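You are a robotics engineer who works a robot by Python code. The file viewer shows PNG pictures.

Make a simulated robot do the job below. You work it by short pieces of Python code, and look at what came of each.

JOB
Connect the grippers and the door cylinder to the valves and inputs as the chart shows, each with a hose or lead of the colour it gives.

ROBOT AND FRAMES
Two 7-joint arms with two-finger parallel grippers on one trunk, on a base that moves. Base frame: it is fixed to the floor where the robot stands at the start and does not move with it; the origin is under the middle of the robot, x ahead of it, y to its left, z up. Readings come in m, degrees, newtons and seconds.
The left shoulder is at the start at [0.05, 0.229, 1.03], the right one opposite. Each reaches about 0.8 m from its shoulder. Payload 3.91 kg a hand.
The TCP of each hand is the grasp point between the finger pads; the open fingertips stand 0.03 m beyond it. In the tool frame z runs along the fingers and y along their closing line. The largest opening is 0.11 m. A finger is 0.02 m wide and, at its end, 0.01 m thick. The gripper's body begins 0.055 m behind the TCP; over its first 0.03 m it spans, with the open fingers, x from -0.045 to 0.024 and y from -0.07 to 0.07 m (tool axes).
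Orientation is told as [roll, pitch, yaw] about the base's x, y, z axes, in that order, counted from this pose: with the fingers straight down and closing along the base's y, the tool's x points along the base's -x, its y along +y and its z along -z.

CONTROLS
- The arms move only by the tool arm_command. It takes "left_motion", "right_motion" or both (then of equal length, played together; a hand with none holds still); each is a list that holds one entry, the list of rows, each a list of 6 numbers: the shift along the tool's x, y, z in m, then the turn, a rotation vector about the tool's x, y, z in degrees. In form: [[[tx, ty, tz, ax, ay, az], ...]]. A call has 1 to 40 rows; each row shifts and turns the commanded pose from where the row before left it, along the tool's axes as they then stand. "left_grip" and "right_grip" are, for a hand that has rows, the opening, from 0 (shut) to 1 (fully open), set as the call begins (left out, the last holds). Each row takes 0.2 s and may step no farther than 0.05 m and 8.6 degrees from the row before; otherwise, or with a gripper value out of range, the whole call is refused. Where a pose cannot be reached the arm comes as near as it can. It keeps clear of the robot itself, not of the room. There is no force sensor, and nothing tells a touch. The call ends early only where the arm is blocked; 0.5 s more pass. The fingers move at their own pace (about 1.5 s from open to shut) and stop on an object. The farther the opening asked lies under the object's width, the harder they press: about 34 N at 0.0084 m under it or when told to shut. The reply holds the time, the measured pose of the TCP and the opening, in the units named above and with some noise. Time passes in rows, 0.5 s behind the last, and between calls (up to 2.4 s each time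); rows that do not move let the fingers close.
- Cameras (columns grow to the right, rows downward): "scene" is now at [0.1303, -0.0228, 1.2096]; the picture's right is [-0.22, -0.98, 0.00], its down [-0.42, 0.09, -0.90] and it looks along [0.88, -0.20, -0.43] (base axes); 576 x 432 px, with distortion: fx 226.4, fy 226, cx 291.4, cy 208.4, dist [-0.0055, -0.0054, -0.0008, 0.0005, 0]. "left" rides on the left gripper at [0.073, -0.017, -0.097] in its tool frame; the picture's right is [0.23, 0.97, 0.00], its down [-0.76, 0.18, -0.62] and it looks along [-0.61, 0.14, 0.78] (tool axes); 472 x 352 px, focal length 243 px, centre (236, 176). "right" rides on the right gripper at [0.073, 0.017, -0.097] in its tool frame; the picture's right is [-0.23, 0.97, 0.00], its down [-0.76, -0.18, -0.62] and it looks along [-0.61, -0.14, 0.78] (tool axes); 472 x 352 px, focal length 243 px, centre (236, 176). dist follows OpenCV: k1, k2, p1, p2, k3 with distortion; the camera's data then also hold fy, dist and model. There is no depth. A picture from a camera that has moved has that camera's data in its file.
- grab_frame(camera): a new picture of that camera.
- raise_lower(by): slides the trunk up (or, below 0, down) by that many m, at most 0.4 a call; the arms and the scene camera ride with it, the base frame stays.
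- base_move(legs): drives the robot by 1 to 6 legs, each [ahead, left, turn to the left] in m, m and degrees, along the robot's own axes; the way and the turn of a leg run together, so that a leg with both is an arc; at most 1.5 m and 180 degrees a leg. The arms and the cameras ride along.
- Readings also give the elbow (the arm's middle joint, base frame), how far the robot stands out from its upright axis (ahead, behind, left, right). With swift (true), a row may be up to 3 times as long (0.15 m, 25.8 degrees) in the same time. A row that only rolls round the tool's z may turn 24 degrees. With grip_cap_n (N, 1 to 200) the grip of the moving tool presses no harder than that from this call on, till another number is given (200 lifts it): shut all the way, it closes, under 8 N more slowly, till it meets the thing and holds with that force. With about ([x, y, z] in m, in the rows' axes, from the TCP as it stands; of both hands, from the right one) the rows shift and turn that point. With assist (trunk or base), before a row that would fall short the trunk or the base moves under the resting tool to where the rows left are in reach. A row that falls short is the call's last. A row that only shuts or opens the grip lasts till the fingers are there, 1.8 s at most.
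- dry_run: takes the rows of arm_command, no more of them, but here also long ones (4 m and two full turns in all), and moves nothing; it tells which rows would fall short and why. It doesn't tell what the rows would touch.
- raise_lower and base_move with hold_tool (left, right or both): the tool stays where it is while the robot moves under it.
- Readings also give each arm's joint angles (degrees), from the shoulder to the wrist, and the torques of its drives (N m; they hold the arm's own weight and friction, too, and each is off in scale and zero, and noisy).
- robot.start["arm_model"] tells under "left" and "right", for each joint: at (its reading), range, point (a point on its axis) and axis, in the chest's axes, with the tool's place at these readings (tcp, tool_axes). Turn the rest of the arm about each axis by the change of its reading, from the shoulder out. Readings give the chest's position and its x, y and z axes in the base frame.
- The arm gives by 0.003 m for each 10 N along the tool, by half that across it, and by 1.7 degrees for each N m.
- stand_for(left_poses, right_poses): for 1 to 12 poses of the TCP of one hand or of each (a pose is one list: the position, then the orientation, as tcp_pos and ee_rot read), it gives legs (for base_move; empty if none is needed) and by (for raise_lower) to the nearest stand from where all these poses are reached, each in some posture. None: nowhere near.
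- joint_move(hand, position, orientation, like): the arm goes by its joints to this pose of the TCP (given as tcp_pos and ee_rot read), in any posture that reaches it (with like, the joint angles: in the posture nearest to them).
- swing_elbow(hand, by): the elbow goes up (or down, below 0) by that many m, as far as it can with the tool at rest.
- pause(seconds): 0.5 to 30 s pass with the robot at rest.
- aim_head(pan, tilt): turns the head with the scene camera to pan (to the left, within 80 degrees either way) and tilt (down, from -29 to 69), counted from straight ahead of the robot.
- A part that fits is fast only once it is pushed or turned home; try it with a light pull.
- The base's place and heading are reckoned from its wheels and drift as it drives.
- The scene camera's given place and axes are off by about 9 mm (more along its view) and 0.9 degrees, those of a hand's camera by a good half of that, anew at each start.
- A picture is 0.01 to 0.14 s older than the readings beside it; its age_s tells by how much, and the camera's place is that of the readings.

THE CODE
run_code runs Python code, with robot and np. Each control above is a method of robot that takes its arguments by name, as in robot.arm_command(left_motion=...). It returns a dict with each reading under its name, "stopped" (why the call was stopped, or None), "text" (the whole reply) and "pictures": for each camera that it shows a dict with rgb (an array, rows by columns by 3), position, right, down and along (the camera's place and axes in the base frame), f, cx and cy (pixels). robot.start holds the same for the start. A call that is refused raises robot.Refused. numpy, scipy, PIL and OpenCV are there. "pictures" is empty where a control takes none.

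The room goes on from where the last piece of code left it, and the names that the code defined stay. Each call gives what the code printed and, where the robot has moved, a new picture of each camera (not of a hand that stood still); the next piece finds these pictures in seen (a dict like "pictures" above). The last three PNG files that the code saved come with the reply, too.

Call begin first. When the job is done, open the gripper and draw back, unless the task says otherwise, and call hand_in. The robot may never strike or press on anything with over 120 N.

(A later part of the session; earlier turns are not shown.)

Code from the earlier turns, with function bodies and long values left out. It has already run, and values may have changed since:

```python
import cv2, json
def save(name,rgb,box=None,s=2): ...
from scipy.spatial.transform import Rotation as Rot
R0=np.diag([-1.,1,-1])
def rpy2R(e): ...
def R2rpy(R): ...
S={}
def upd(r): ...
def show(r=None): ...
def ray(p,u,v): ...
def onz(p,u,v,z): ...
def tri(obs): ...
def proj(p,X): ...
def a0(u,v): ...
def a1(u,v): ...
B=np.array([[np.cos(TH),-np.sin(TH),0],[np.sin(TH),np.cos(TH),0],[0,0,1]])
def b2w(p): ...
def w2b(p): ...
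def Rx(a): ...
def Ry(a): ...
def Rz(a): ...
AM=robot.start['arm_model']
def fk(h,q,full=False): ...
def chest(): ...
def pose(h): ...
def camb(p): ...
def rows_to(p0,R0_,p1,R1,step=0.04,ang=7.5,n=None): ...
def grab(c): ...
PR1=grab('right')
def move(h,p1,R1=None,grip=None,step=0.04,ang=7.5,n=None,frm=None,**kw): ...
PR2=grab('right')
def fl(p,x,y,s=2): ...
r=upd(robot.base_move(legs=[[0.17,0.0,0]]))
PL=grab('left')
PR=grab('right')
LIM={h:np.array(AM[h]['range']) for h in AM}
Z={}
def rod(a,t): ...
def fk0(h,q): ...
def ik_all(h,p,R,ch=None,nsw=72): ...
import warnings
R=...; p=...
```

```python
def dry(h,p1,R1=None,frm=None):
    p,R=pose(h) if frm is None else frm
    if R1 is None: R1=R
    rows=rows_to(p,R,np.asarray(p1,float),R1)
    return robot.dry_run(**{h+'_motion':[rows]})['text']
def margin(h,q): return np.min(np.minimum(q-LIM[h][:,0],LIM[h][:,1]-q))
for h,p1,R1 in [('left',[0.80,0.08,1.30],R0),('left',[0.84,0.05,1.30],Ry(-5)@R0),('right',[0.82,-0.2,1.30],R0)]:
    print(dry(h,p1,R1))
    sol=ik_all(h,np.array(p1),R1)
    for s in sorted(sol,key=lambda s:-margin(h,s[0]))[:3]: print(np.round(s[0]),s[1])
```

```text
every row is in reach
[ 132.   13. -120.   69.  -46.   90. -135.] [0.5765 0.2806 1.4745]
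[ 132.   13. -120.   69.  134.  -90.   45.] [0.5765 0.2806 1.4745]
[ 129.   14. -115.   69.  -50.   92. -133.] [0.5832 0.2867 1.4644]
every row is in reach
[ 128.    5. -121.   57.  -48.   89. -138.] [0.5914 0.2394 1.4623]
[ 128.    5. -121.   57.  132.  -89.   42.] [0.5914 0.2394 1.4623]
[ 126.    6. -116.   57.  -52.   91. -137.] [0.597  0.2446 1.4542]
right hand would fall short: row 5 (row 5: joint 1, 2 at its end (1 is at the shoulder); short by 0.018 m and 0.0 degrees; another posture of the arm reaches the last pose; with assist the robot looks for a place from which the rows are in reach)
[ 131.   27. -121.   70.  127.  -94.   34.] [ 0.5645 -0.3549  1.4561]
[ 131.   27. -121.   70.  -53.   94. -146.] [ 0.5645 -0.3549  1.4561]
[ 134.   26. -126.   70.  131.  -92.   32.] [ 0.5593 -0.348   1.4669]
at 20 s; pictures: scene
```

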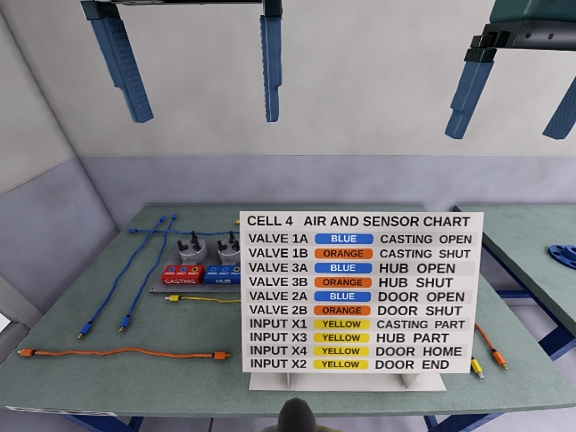

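```python
def jmove(h,p,R,like=None):
    kw={} if like is None else {'like':[float(x) for x in like]}
    r=upd(robot.joint_move(hand=h,position=[float(x) for x in b2w(p)],orientation=[float(x) for x in R2rpy(B@R)],**kw))
    pp,RR=pose(h)
    print(h,'J at',pp,'err mm',np.round((pp-p)*1000,1),'deg',np.round(np.degrees(Rot.from_matrix(R.T@RR).magnitude()),1),'q',S[h+'_joint angles'],r['stopped'] or '')
    return r
r=move('left',[0.84,0.05,1.31],R0)
PL2=grab('left')
try:
    r=jmove('right',np.array([0.66,-0.30,1.40]),R0,like=[131,27,-100,80,127,-100,50])
except robot.Refused as e: print(e)
save('a.png',PL2['rgb'][::-1,::-1],None,3)
```

```text
left at [0.8406 0.0476 1.3098] err mm [ 0.6 -2.4 -0.2] deg 0.4 w 0.1098 q [117.4, 4.4, -98.2, 47.2, 114.5, -104.3, 43.9] 
it found no way there; nothing moved
at 21 s; pictures: scene, left, a.png
```

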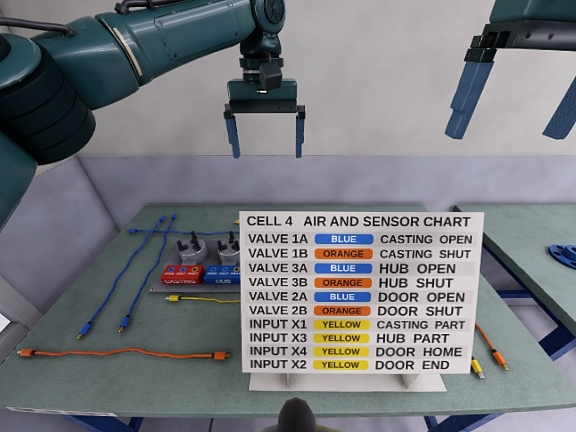

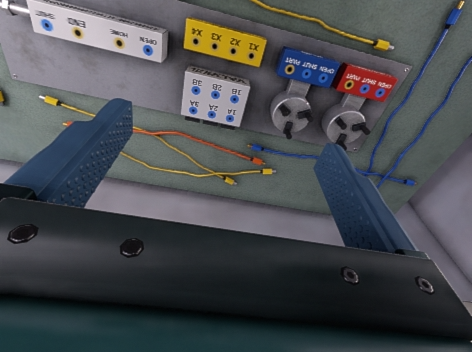

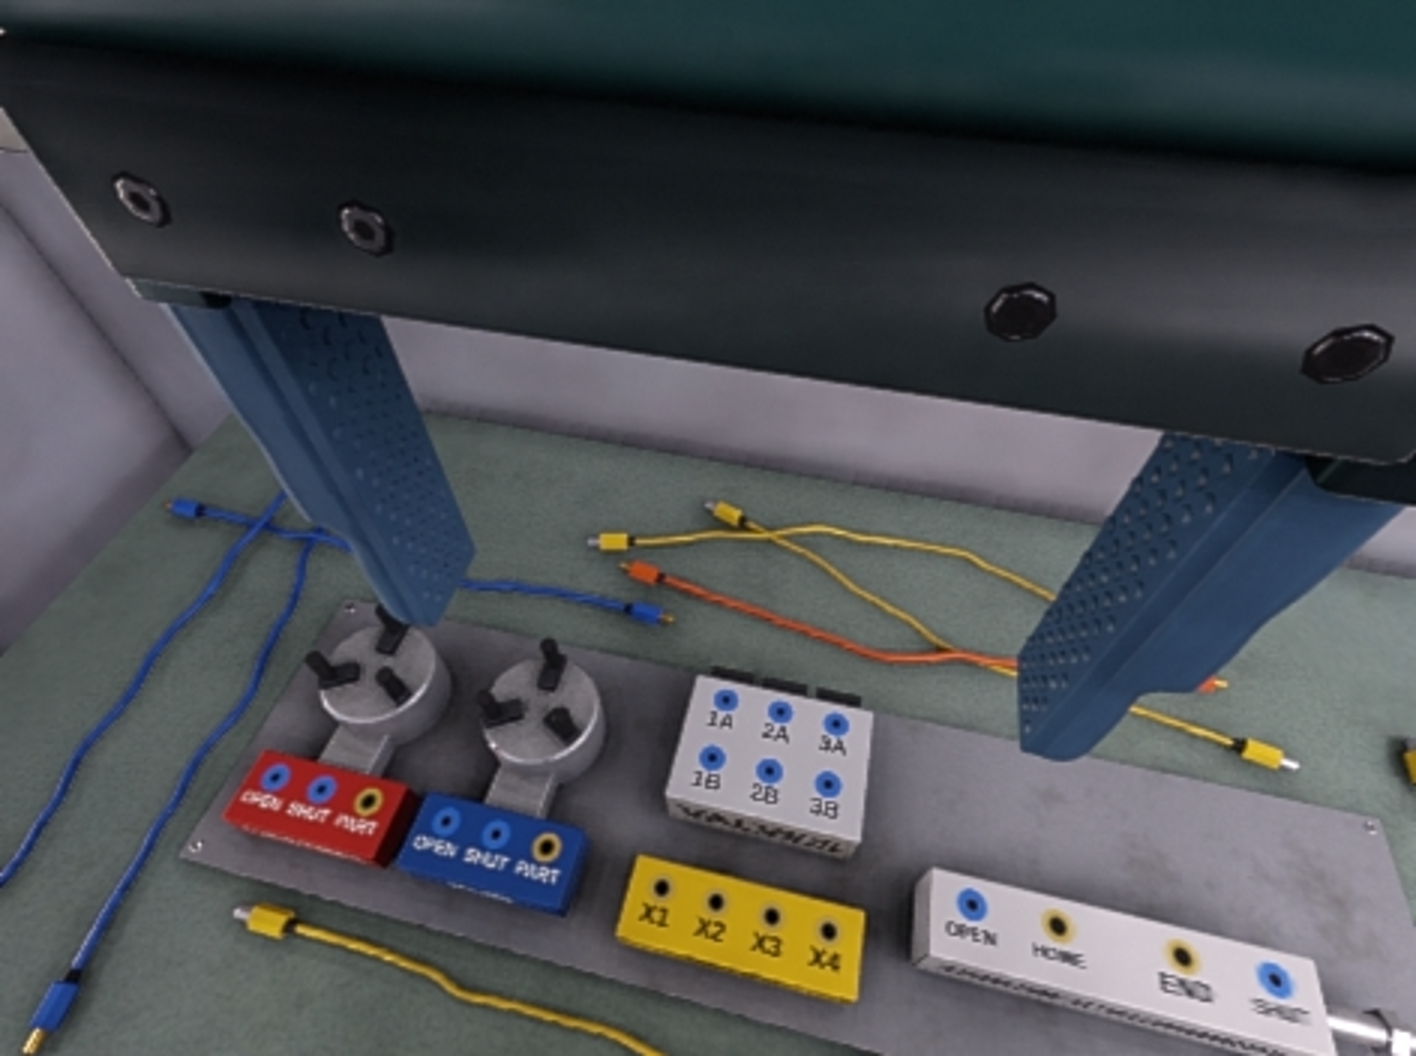

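```python
import time
def shot(h):
    p=grab(h);p['tool']=pose(h);p['h']=h;p['base']=tuple(S['robot x, y, heading']);return p
for nm,xy1,xy2 in [('C_OPEN',(401,526),(275,777)),('C_PART',(458,538),(369,801)),('H_PART',(565,561),(547,847)),('1A',(665,484),(726,700)),('3B',(727,527),(827,784)),('plateFL',(353,568),(195,847)),('plateBR',(1046,557),(1371,827))]:
    print(nm,*tri([fl(PL,*xy1,2.5),fl(PL2,*xy2,3)]))
for p1,R1 in [([0.84,0.25,1.30],R0),([0.86,0.28,1.12],R0),([0.88,0.26,1.10],Rz(-70)@Ry(-20)@R0)]:
    print(dry('left',p1,R1))
```

```text
C_OPEN [0.8721 0.365  0.8961] [0.0021 0.0021]
C_PART [0.8732 0.2937 0.8938] [0.0018 0.0018]
H_PART [0.8745 0.1639 0.8904] [0.0014 0.0014]
1A [1.0024 0.0688 0.8974] [0.0021 0.0021]
3B [ 0.9583 -0.0128  0.8965] [0.0014 0.0014]
plateFL [0.8218 0.4129 0.8625] [0.0022 0.0022]
plateBR [ 1.0378 -0.4091  0.8473] [0.0011 0.0011]
every row is in reach
every row is in reach
every row is in reach
at 21 s; pictures: scene
```

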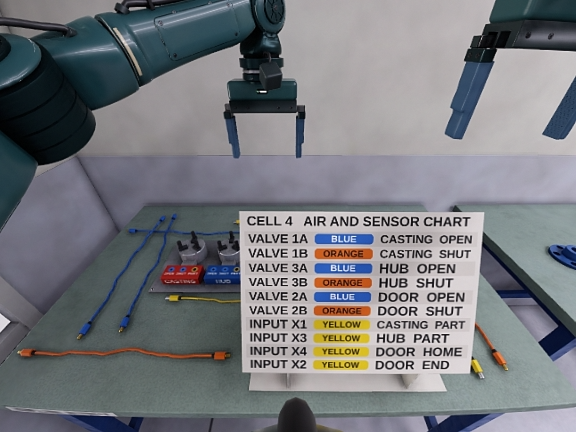

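```python
CAL=[]
PL2['tool']=pose('left');PL2['h']='left';CAL.append(PL2)
move('left',[0.84,0.26,1.30],R0);CAL.append(shot('left'))
move('left',[0.85,0.28,1.10],R0);CAL.append(shot('left'))
move('left',[0.86,0.26,1.10],Rz(-80)@Ry(-25)@R0);CAL.append(shot('left'))
def sv(name,p,s=2.5,box=None): save(name,p['rgb'][::-1,::-1],box,s)
sv('a.png',CAL[-2],3,(0,130,472,352));sv('b.png',CAL[-1],3,(0,100,472,352))
```

```text
left at [0.8384 0.2633 1.3013] err mm [-1.6  3.3  1.3] deg 0.4 w 0.1098 q [118.6, 34.2, -100.7, 63.2, 108.7, -105.6, 28.8] 
left at [0.8549 0.2824 1.0991] err mm [ 4.9  2.4 -0.9] deg 0.6 w 0.1098 q [102.7, 40.4, -109.2, 73.4, 102.3, -82.1, 30.1] 
left at [0.8594 0.2564 1.1012] err mm [-0.6 -3.6  1.2] deg 0.2 w 0.1098 q [91.3, 47.7, -93.3, 73.2, 112.5, -74.1, -58.0]
at 27 s; pictures: scene, left, a.png, b.png
```

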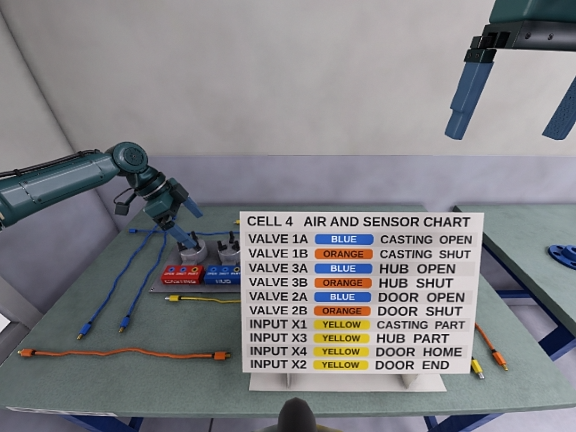

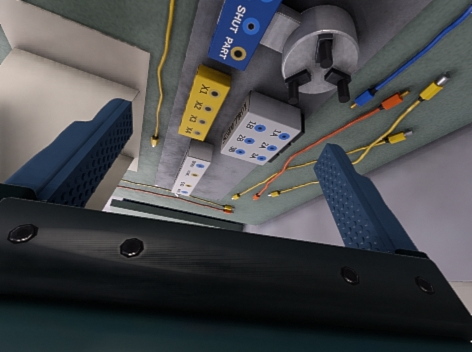

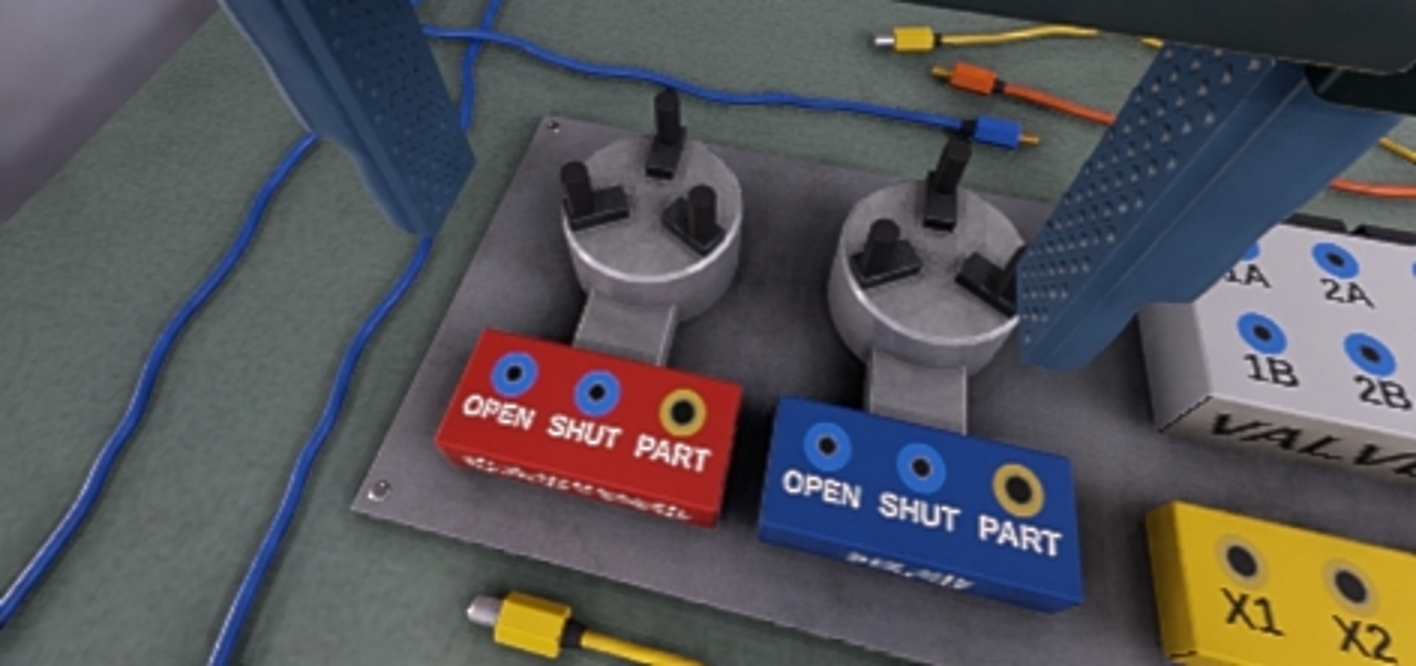

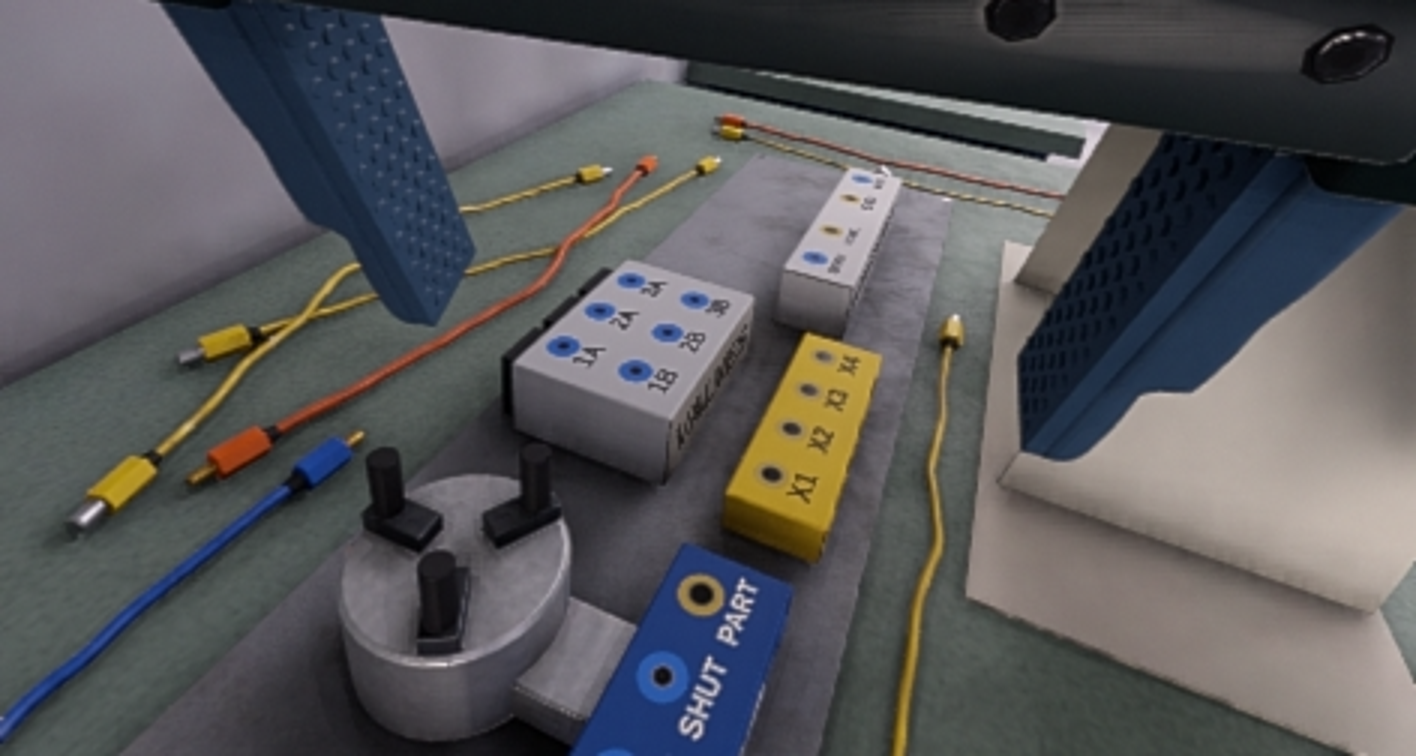

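```python
def camR(p): return np.stack([p['right'],p['down'],p['along']],1)
for p in CAL:
    t,R=p['tool'];print(R.T@(p['position']-t),np.degrees(Rot.from_matrix(R.T@camR(p)).as_rotvec()))
for i in range(5):
    p=grab('left');print(p['position'],p['along'],p['age_s'])
for i in range(4):
    upd(robot.pause(seconds=0.5));c,C=chest();P,R,_,_=fk0('left',S['left_joint angles']);p=grab('left')
    print(pose('left')[0],c+C@P,c,p['position'],S['left_ee_rot'])
```

```text
[ 0.0725 -0.0181 -0.0975] [-32.6017 -25.8652  73.7354]
[ 0.073  -0.0167 -0.095 ] [-32.7039 -25.7648  73.8001]
[ 0.0733 -0.0184 -0.0972] [-32.2891 -25.7678  73.9152]
[ 0.073  -0.018  -0.0969] [-32.5151 -25.7443  73.7963]
[0.8233 0.3586 1.1584] [ 0.2914 -0.8416 -0.4547] 0.046
[0.8233 0.3586 1.1584] [ 0.2914 -0.8416 -0.4547] 0.046
[0.8233 0.3586 1.1584] [ 0.2914 -0.8416 -0.4547] 0.046
[0.8233 0.3586 1.1584] [ 0.2914 -0.8416 -0.4547] 0.046
[0.8233 0.3586 1.1584] [ 0.2914 -0.8416 -0.4547] 0.046
[0.8594 0.2567 1.1014] [0.8602 0.2569 1.1004] [ 0.2946 -0.0005  1.2785] [0.8231 0.3587 1.1571] [-0.1, -24.8, -90.1]
[0.8595 0.2567 1.1015] [0.8602 0.2569 1.1004] [ 0.2946 -0.0005  1.2785] [0.8231 0.3588 1.1572] [-0.1, -24.8, -90.0]
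[0.8595 0.2568 1.1015] [0.8602 0.2569 1.1004] [ 0.2946 -0.0005  1.2785] [0.8231 0.3588 1.1572] [-0.1, -24.8, -90.0]
[0.8595 0.2567 1.1014] [0.8602 0.2569 1.1004] [ 0.2946 -0.0005  1.2785] [0.8231 0.3588 1.1572] [-0.1, -24.8, -90.0]
at 29 s; pictures: scene
```

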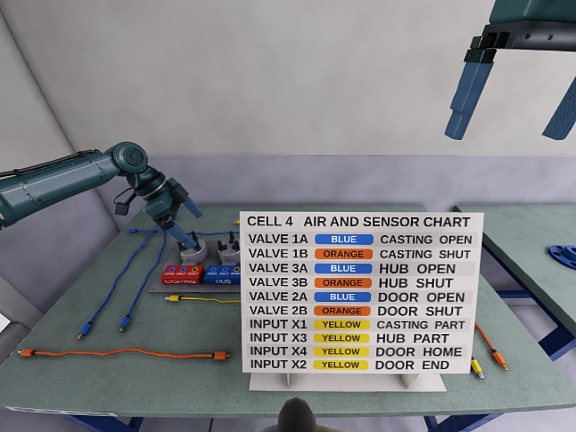

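```python
move('left',[0.87,0.22,1.06],Rz(-60)@R0);CAL.append(shot('left'))
move('left',[0.86,0.22,1.02],Rz(-20)@Ry(-10)@R0);CAL.append(shot('left'))
move('left',[0.84,0.30,0.99],Ry(-15)@R0);CAL.append(shot('left'))
sv('a.png',CAL[-1],4,(80,170,400,352))
move('left',[0.80,0.28,1.02],Rz(30)@Ry(0)@R0);CAL.append(shot('left'))
move('left',[0.79,0.30,0.94],Rz(0)@Ry(0)@R0);CAL.append(shot('left'))
sv('b.png',CAL[-1],4,(80,170,400,352))
```

```text
left at [0.8678 0.2208 1.0579] err mm [-2.2  0.8 -2.1] deg 0.2 w 0.1098 q [95.3, 31.5, -105.8, 68.6, 99.0, -79.6, -24.7] 
left at [0.8612 0.2195 1.022 ] err mm [ 1.2 -0.5  2. ] deg 0.1 w 0.1098 q [92.3, 37.8, -107.7, 79.8, 90.9, -65.0, 22.3] 
left at [0.8374 0.3001 0.9887] err mm [-2.6  0.1 -1.3] deg 0.1 w 0.1098 q [90.1, 50.1, -110.9, 88.0, 80.1, -57.7, 42.4] 
left at [0.8037 0.2807 1.0201] err mm [3.7 0.7 0.1] deg 0.4 w 0.1098 q [93.3, 47.5, -108.6, 86.9, 93.5, -73.9, 68.7] 
left at [0.7905 0.2985 0.9404] err mm [ 0.5 -1.5  0.4] deg 0.5 w 0.1098 q [86.3, 48.0, -112.7, 85.2, 89.1, -64.2, 37.7]
at 37 s; pictures: scene, left, a.png, b.png
```

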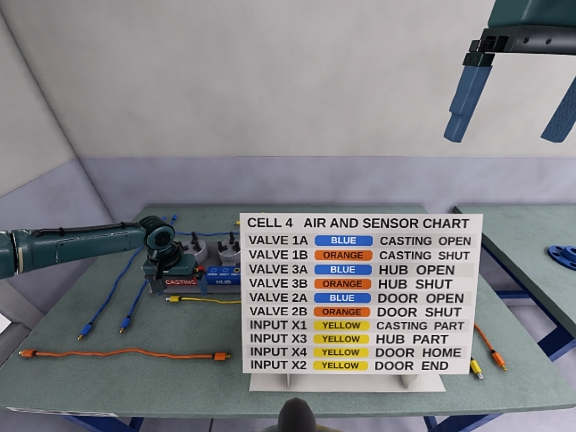

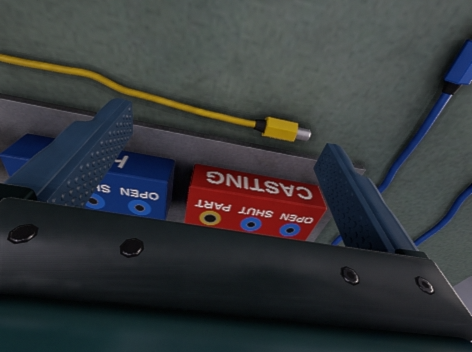

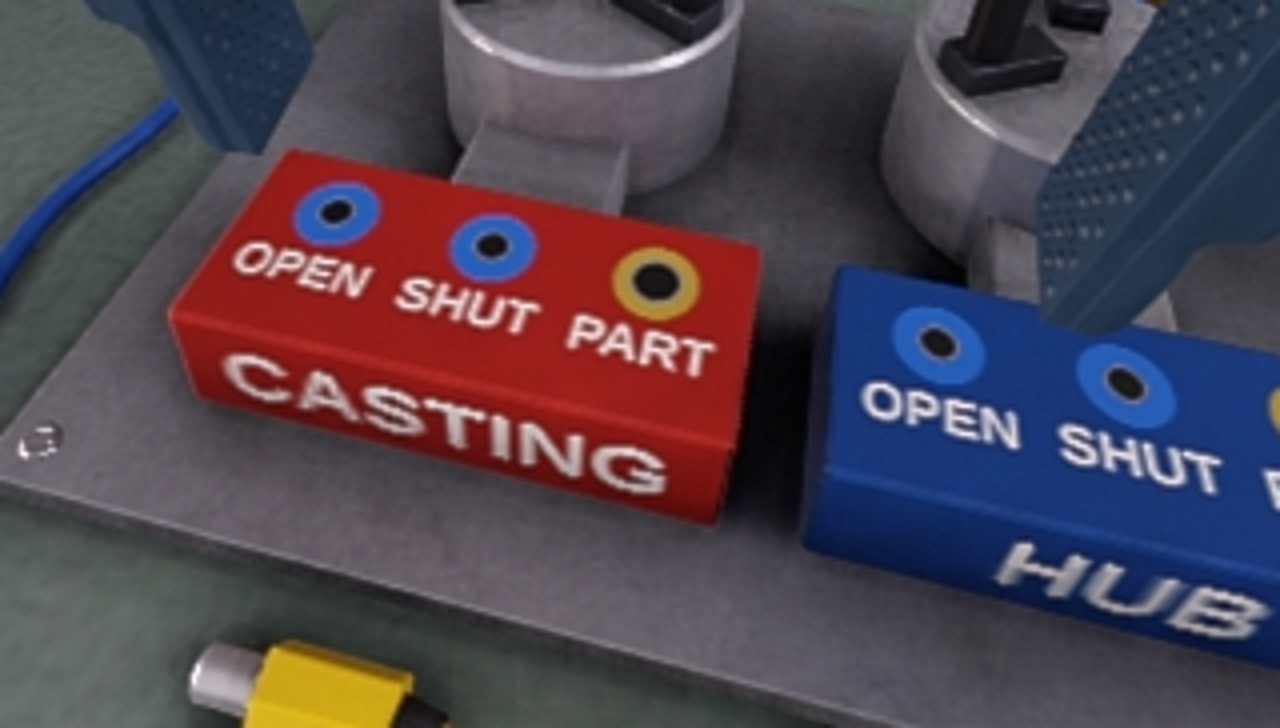

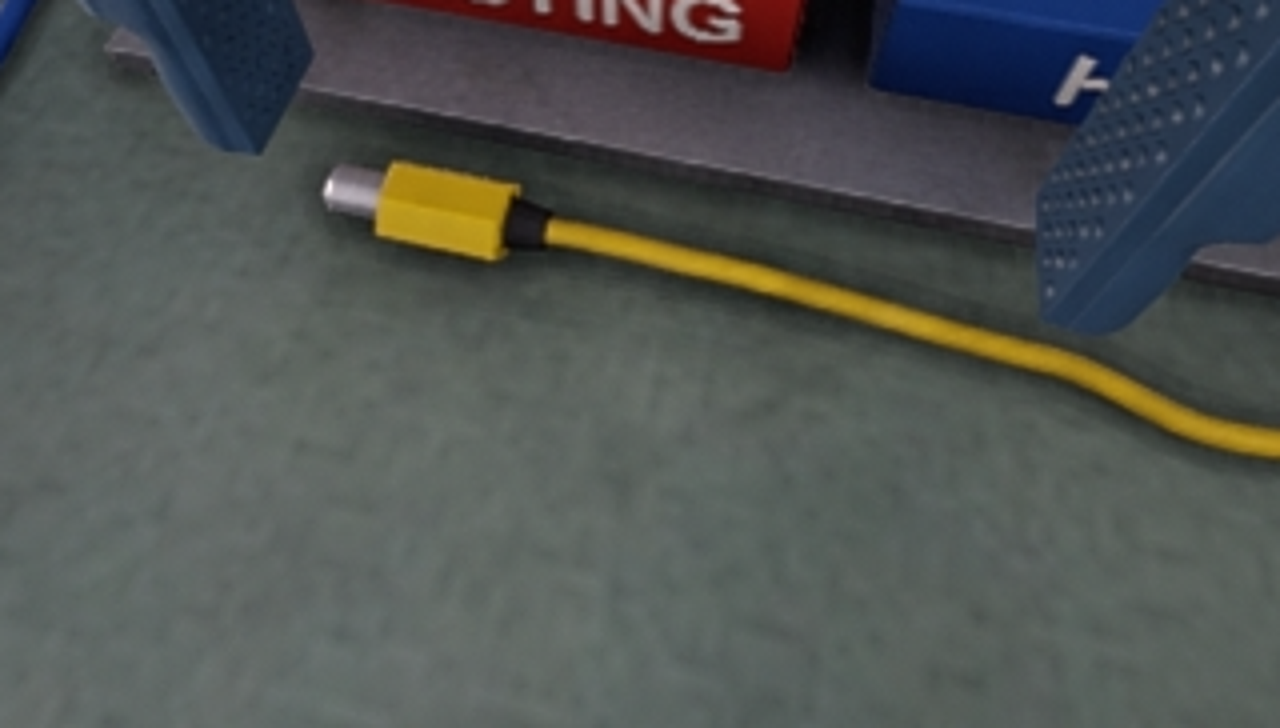

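```python
from scipy.optimize import least_squares
from scipy import ndimage as ndi
def ortho(p,c,half=0.02,res=0.0004,hv=None):
    hv=half if hv is None else hv
    us=np.arange(half,-half-1e-9,-res);vs=np.arange(hv,-hv-1e-9,-res)
    U,V=np.meshgrid(us,vs,indexing='ij');X=np.stack([c[0]+U,c[1]+V,np.full_like(U,c[2])],-1)
    px=proj(p,X.reshape(-1,3)).reshape(U.shape+(2,)).astype(np.float32)
    bad=((X-p['position'])@p['along']<0.01);px[bad]=-100
    return cv2.remap(np.asarray(p['rgb']),px[...,0]-PXO,px[...,1]-PXO,cv2.INTER_CUBIC,borderValue=0),X
PXO=0.5
G={}
for nm,xy,z in [('C_OPEN',(275,777),.896),('C_SHUT',(321,789),.896),('C_PART',(369,801),.896),('H_OPEN',(446,821),.896),('H_SHUT',(496,834),.896),('H_PART',(547,847),.896),
  ('X1',(661,888),.89),('X2',(716,902),.89),('X3',(771,916),.89),('X4',(828,931),.89),('1A',(726,700),.903),('2A',(780,712),.903),('3A',(835,724),.903),('1B',(712,758),.903),('2B',(769,771),.903),('3B',(827,784),.903),
  ('D_OPEN',(971,904),.9),('D_HOME',(1057,926),.9),('D_END',(1182,957),.9),('D_SHUT',(1274,980),.9)]:
    G[nm]=onz(*fl(PL2,*xy,3),z)
ims=[ortho(p,[0.93,0.03,0.897],0.11,0.0007,0.40)[0] for p in CAL[:6]]
save('a.png',np.vstack(ims),None,1)
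```

```text
at 37 s; pictures: a.png
```

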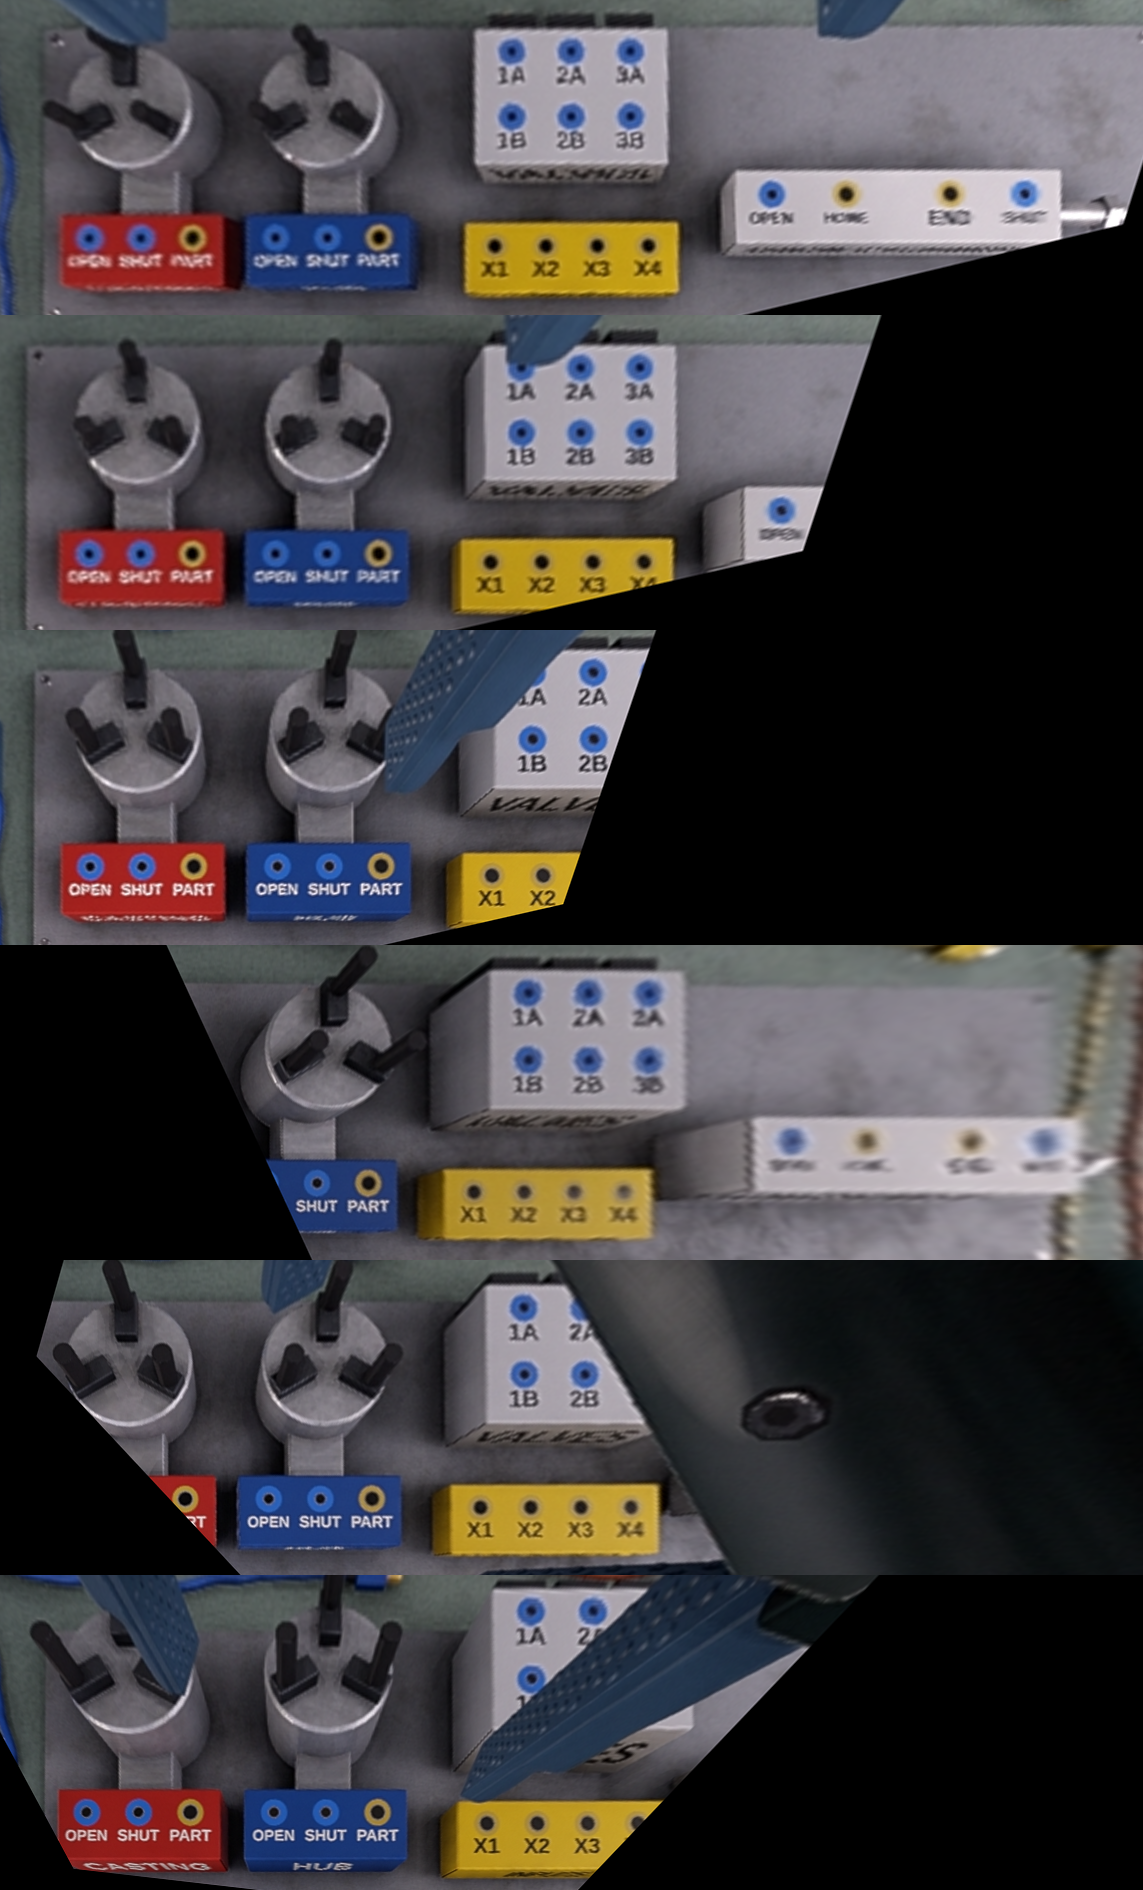

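```python
def fl(p,x,y,s=2): return (p,472-x/s,352-y/s)
for k in G:
    z={'X':0.888,'1':0.912,'2':0.912,'3':0.912,'D':0.909}.get(k[0],0.896)
    o=PL2['position'];G[k]=o+(G[k]-o)*(z-o[2])/(G[k][2]-o[2])
def is_lead(k): return k[0]=='X' or k[2:] in('PART','HOME','END')
def detect(p,X,k,search=0.007,res=0.0003):
    uv=proj(p,X)
    H,W=p['rgb'].shape[:2]
    if (X-p['position'])@p['along']<0.03 or not(6<uv[0]<W-6 and 6<uv[1]<H-6): return None
    im,XX=ortho(p,X,search+0.011,res)
    f=im.astype(np.float32)
    g=(f[...,0]+f[...,1])/2 if is_lead(k) else f[...,2]
    n=int(0.0085/res);yy,xx=np.mgrid[-n:n+1,-n:n+1];rr=np.hypot(xx,yy)*res
    r0=0.0050 if is_lead(k) else 0.0036
    dist=np.linalg.norm(X-p['position']);sg=max(0.0006,0.8*dist/243)
    T=(1/(1+np.exp(-(rr-r0)/(sg*0.6)))).astype(np.float32);M=(rr<0.0078).astype(np.float32)
    T0=(T-(T*M).sum()/M.sum())*M
    num=cv2.matchTemplate(g,T0,cv2.TM_CCORR);s1=cv2.matchTemplate(g,M,cv2.TM_CCORR);s2=cv2.matchTemplate(g*g,M,cv2.TM_CCORR)
    var=np.maximum(s2-s1*s1/M.sum(),1e-3);ncc=num/np.sqrt(var*(T0**2).sum())
    amp=num/(T0**2).sum();sc=ncc*(amp>35)
    i,j=np.unravel_index(np.argmax(sc),sc.shape)
    if i<1 or j<1 or i>=sc.shape[0]-1 or j>=sc.shape[1]-1: return None
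    di=0.5*(ncc[i-1,j]-ncc[i+1,j])/(ncc[i-1,j]-2*ncc[i,j]+ncc[i+1,j]);dj=0.5*(ncc[i,j-1]-ncc[i,j+1])/(ncc[i,j-1]-2*ncc[i,j]+ncc[i,j+1])
    Y=XX[i+n,j+n]+np.array([-di*res,-dj*res,0])
    return proj(p,Y),float(sc[i,j]),Y
OBS=[]
for i,p in enumerate(CAL):
    s=''
    for k in G:
        d=detect(p,G[k],k)
        if d and d[1]>0.85: OBS.append((i,k,d[0]));s+=' %s:%.2f'%(k,d[1])
    print(i,s)
NOM={'left':(np.array([0.073,-0.017,-0.097]),None),'right':(np.array([0.073,0.017,-0.097]),None)}
Rn=Rot.from_matrix([p['tool'][1].T@camR(p) for p in CAL]).mean().as_matrix();print(Rn,np.mean([p['tool'][1].T@(p['position']-p['tool'][0]) for p in CAL],0))
def setcam(p,t,R):
    q=dict(p);q['position']=t;q['right'],q['down'],q['along']=R[:,0],R[:,1],R[:,2];return q
def rv(x): return Rot.from_rotvec(x).as_matrix()
keys=list(G)
def BA(CAL,OBS,G,Rn,tn):
    N=len(CAL)
    def un(x): return x[:3],x[3:6],x[6],x[7:7+6*N].reshape(N,6),x[7+6*N:].reshape(-1,3)
    def res(x):
        dt,dr,df,dp,dX=un(x);out=[dt/0.005,dr/0.012,[df/0.003]];cams=[]
        for i,p in enumerate(CAL):
            t,R=p['tool'];t2=t+dp[i,:3];R2=R@rv(dp[i,3:])
            c=setcam(p,t2+R2@(tn+dt),R2@Rn@rv(dr));c['f']=p['f']*(1+df);cams.append(c)
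            out+=[dp[i,:3]/0.0008,dp[i,3:]/0.002,(t2+R2@tn-p['position'])/0.0008,Rot.from_matrix((R2@Rn).T@camR(p)).as_rotvec()/0.002]
        out.append(dX.ravel()/0.05)
        for i,k,uv in OBS: out.append((proj(cams[i],G[k]+dX[keys.index(k)])-uv)/0.2)
        return np.concatenate(out)
    s=least_squares(res,np.zeros(7+6*N+3*len(keys)),loss='soft_l1',x_scale=1e-3)
    e=s.fun[-2*len(OBS):]*0.2;print('rms px',e.std(),np.abs(e).max());cov=np.linalg.inv(s.jac.T@s.jac);print('sd',np.sqrt(np.diag(cov))[:7])
    return un(s.x)
dt,dr,df,dp,dX=BA(CAL,OBS,G,Rn,NOM['left'][0])
print(dt,np.degrees(dr),df);print(dp*1000)
for k,d in zip(keys,dX): print(k,G[k]+d)
```

```text
0  C_OPEN:0.90 C_SHUT:0.91 C_PART:0.99 H_OPEN:0.97 H_SHUT:0.97 H_PART:0.99 X1:0.99 X2:0.99 X3:0.99 X4:0.99 1A:0.93 2A:0.92 3A:0.93 1B:0.91 2B:0.91 3B:0.91 D_OPEN:0.92 D_HOME:0.99 D_END:0.99 D_SHUT:0.94
1  C_OPEN:0.92 C_SHUT:0.92 C_PART:0.99 H_OPEN:0.97 H_SHUT:0.97 H_PART:0.98 X1:0.99 X2:0.99 X3:0.99 X4:0.99 2A:0.93 3A:0.91 1B:0.91 2B:0.92 3B:0.92 D_OPEN:0.94
2  C_OPEN:0.95 C_SHUT:0.97 C_PART:1.00 H_OPEN:0.98 H_SHUT:0.98 H_PART:0.99 X1:0.99 X2:0.99 2A:0.95 1B:0.96 2B:0.97
3  H_SHUT:0.98 H_PART:0.99 X1:0.99 X2:0.99 X3:0.99 X4:0.98 1A:0.94 2A:0.94 3A:0.93 1B:0.94 2B:0.93 3B:0.94 D_OPEN:0.90 D_HOME:0.99 D_END:0.98 D_SHUT:0.92
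4  C_PART:0.99 H_OPEN:0.98 H_SHUT:0.98 H_PART:0.99 X1:0.99 X2:0.99 X3:0.99 X4:0.99 1A:0.93 1B:0.91 2B:0.93
5  C_OPEN:0.99 C_SHUT:0.99 C_PART:0.99 H_OPEN:0.99 H_SHUT:0.99 H_PART:0.99 X1:0.99 X2:0.99 X3:0.99 1A:0.94 2A:0.94 1B:0.94
6  C_OPEN:0.98 C_SHUT:0.98 C_PART:0.99 H_OPEN:0.99 H_SHUT:0.99 H_PART:0.99
7  C_OPEN:0.96 C_SHUT:0.96 C_PART:1.00 H_OPEN:0.99 H_SHUT:0.99 H_PART:0.99
8  C_OPEN:0.98 C_SHUT:0.98 C_PART:0.99 H_OPEN:0.99
[[ 0.2273 -0.7614 -0.6071]
 [ 0.9738  0.1776  0.1418]
 [-0.0002 -0.6234  0.7819]] [ 0.073  -0.0178 -0.0964]
rms px 0.02441759964150978 0.1300832444991329
sd [0.0008 0.0006 0.0019 0.0017 0.0025 0.0028 0.002 ]
[-0.0021  0.003   0.0029] [-0.4276  0.0869 -0.0396] -0.0003159130925558137
[[ 0.4421 -0.7012  0.1776 -0.1913 -0.836   0.4926]
 [ 0.0666  0.2068 -1.0216 -1.4557 -0.7627  0.2956]
 [-0.8175 -1.1139 -0.0354  0.8988  2.809   2.3484]
 [-0.5774  0.     -0.3472 -0.2872  1.1101 -0.4747]
 [ 0.0657 -0.5918  0.4279  0.8532 -0.675  -0.7777]
 [ 0.2826 -1.1765 -1.2335 -1.4703 -0.7354 -0.5943]
 [ 1.16   -0.3092  0.0407 -0.772   0.6117 -0.959 ]
 [-0.4829 -0.195  -0.0832  0.9715 -0.7612 -0.6007]
 [-0.5412 -0.2717 -0.1044  0.2415 -0.5953 -0.1109]]
C_OPEN [0.8778 0.371  0.8976]
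C_SHUT [0.8779 0.335  0.8976]
C_PART [0.878  0.299  0.8976]
H_OPEN [0.8781 0.2411 0.8975]
H_SHUT [0.8783 0.2051 0.8974]
H_PART [0.8784 0.1691 0.8974]
X1 [0.8736 0.089  0.8915]
X2 [0.8737 0.053  0.8916]
X3 [0.8738 0.0169 0.8915]
X4 [ 0.874  -0.0191  0.8915]
1A [1.0007 0.0753 0.9136]
2A [1.001  0.0352 0.9134]
3A [ 1.001  -0.0047  0.9137]
1B [0.9567 0.0752 0.9136]
2B [0.9568 0.0352 0.9135]
3B [ 0.9569 -0.0048  0.9136]
D_OPEN [ 0.9042 -0.1002  0.9134]
D_HOME [ 0.9043 -0.1502  0.9134]
D_END [ 0.9044 -0.2202  0.9135]
D_SHUT [ 0.9048 -0.2707  0.9129]
at 37 s; pictures: none, as the robot has not moved
```

```python
SK={k:G[k]+d for k,d in zip(keys,dX)}
ideal={'C_OPEN':(-0.0785,0.300,0.8975),'C_SHUT':(-0.0785,0.264,0.8975),'C_PART':(-0.0785,0.228,0.8975)}
# idealised layout
L={}
for i,k in enumerate(['C_OPEN','C_SHUT','C_PART']): L[k]=(0.8785,0.371-0.036*i,0.8975)
for i,k in enumerate(['H_OPEN','H_SHUT','H_PART']): L[k]=(0.8785,0.241-0.036*i,0.8975)
for i in range(4): L['X%d'%(i+1)]=(0.8735,0.089-0.036*i,0.8915)
for i in range(3): L['%dA'%(i+1)]=(1.0005,0.075-0.04*i,0.9135);L['%dB'%(i+1)]=(0.9565,0.075-0.04*i,0.9135)
for k,v in zip(['D_OPEN','D_HOME','D_END','D_SHUT'],[-0.100,-0.150,-0.220,-0.270]): L[k]=(0.9035,v,0.9135)
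A_=np.array([L[k] for k in keys]);B_=np.array([SK[k] for k in keys])
rr,_=Rot.align_vectors(B_-B_.mean(0),A_-A_.mean(0));fit=rr.apply(A_-A_.mean(0))+B_.mean(0)
print(np.degrees(rr.as_rotvec()),np.abs(fit-B_).max(0)*1000)
SK={k:fit[i] for i,k in enumerate(keys)}
MOUNT={'left':(NOM['left'][0]+dt,Rn@rv(dr))}
CC=[]
for i,p in enumerate(CAL):
    t,R=p['tool'];t2=t+dp[i,:3];R2=R@rv(dp[i,3:]);CC.append(setcam(p,t2+R2@MOUNT['left'][0],R2@MOUNT['left'][1]))
def cal_nom(p,h):
    Rt=camR(p)@RN[h].T;t=p['position']-Rt@NOM[h][0]
    return setcam(p,t+Rt@MOUNT[h][0],Rt@MOUNT[h][1])
RN={'left':Rn,'right':np.diag([1,-1,1])@Rn@np.diag([-1,1,1])}
MOUNT['right']=(NOM['right'][0],RN['right'])
PLc=cal_nom(PL,'left')
def top(p,u0,u1,v0,v1,z=0.868,res=0.001,grid=0.1):
    im,X=ortho(p,[(u0+u1)/2,(v0+v1)/2,z],(u1-u0)/2,res,(v1-v0)/2);im=im.copy()
    if grid:
        for u in np.arange(np.ceil(u0/grid)*grid,u1,grid):
            y=int(round((u1-u)/res));cv2.line(im,(0,y),(12,y),(255,255,255),1);cv2.putText(im,'%.2f'%u,(14,y+4),0,0.4,(255,255,255),1)
            for v in np.arange(np.ceil(v0/grid)*grid,v1,grid): cv2.drawMarker(im,(int(round((v1-v)/res)),y),(255,255,255),cv2.MARKER_CROSS,5)
        for v in np.arange(np.ceil(v0/grid)*grid,v1,grid):
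            x=int(round((v1-v)/res));cv2.putText(im,'%.2f'%v,(x-14,12),0,0.4,(255,255,255),1)
    return im
save('a.png',np.vstack([top(PLc,0.52,1.32,-0.65,0.75),top(CC[0],0.72,1.32,-0.65,0.75)]),None,1)
save('b.png',top(PR,0.52,1.32,-0.65,0.1),None,1)
print('pins',tri([fl(CC[2],573,167+390,3),fl(CC[3],437,563+300,3)]) , tri([fl(CC[2],883,227+390,3),fl(CC[3],437,563+300,3)]))
for xy in [(967,597),(1005,241),(1000,481),(1375,612),(1015,281)]: print(onz(*fl(CC[3],xy[0],xy[1]+300,3),0.863))
```

```text
[ 0.0318 -0.0581  0.1732] [0.1773 0.695  0.3472]
pins (array([0.8662, 0.3128, 1.0795]), array([0.0052, 0.0052])) (array([0.9474, 0.2348, 0.9511]), array([0.0001, 0.0001]))
[0.7728 0.0903 0.863 ]
[ 0.7681 -0.3282  0.863 ]
[0.761  0.0043 0.863 ]
[0.5853 0.0069 0.863 ]
[ 0.7576 -0.2495  0.863 ]
at 37 s; pictures: a.png, b.png
```

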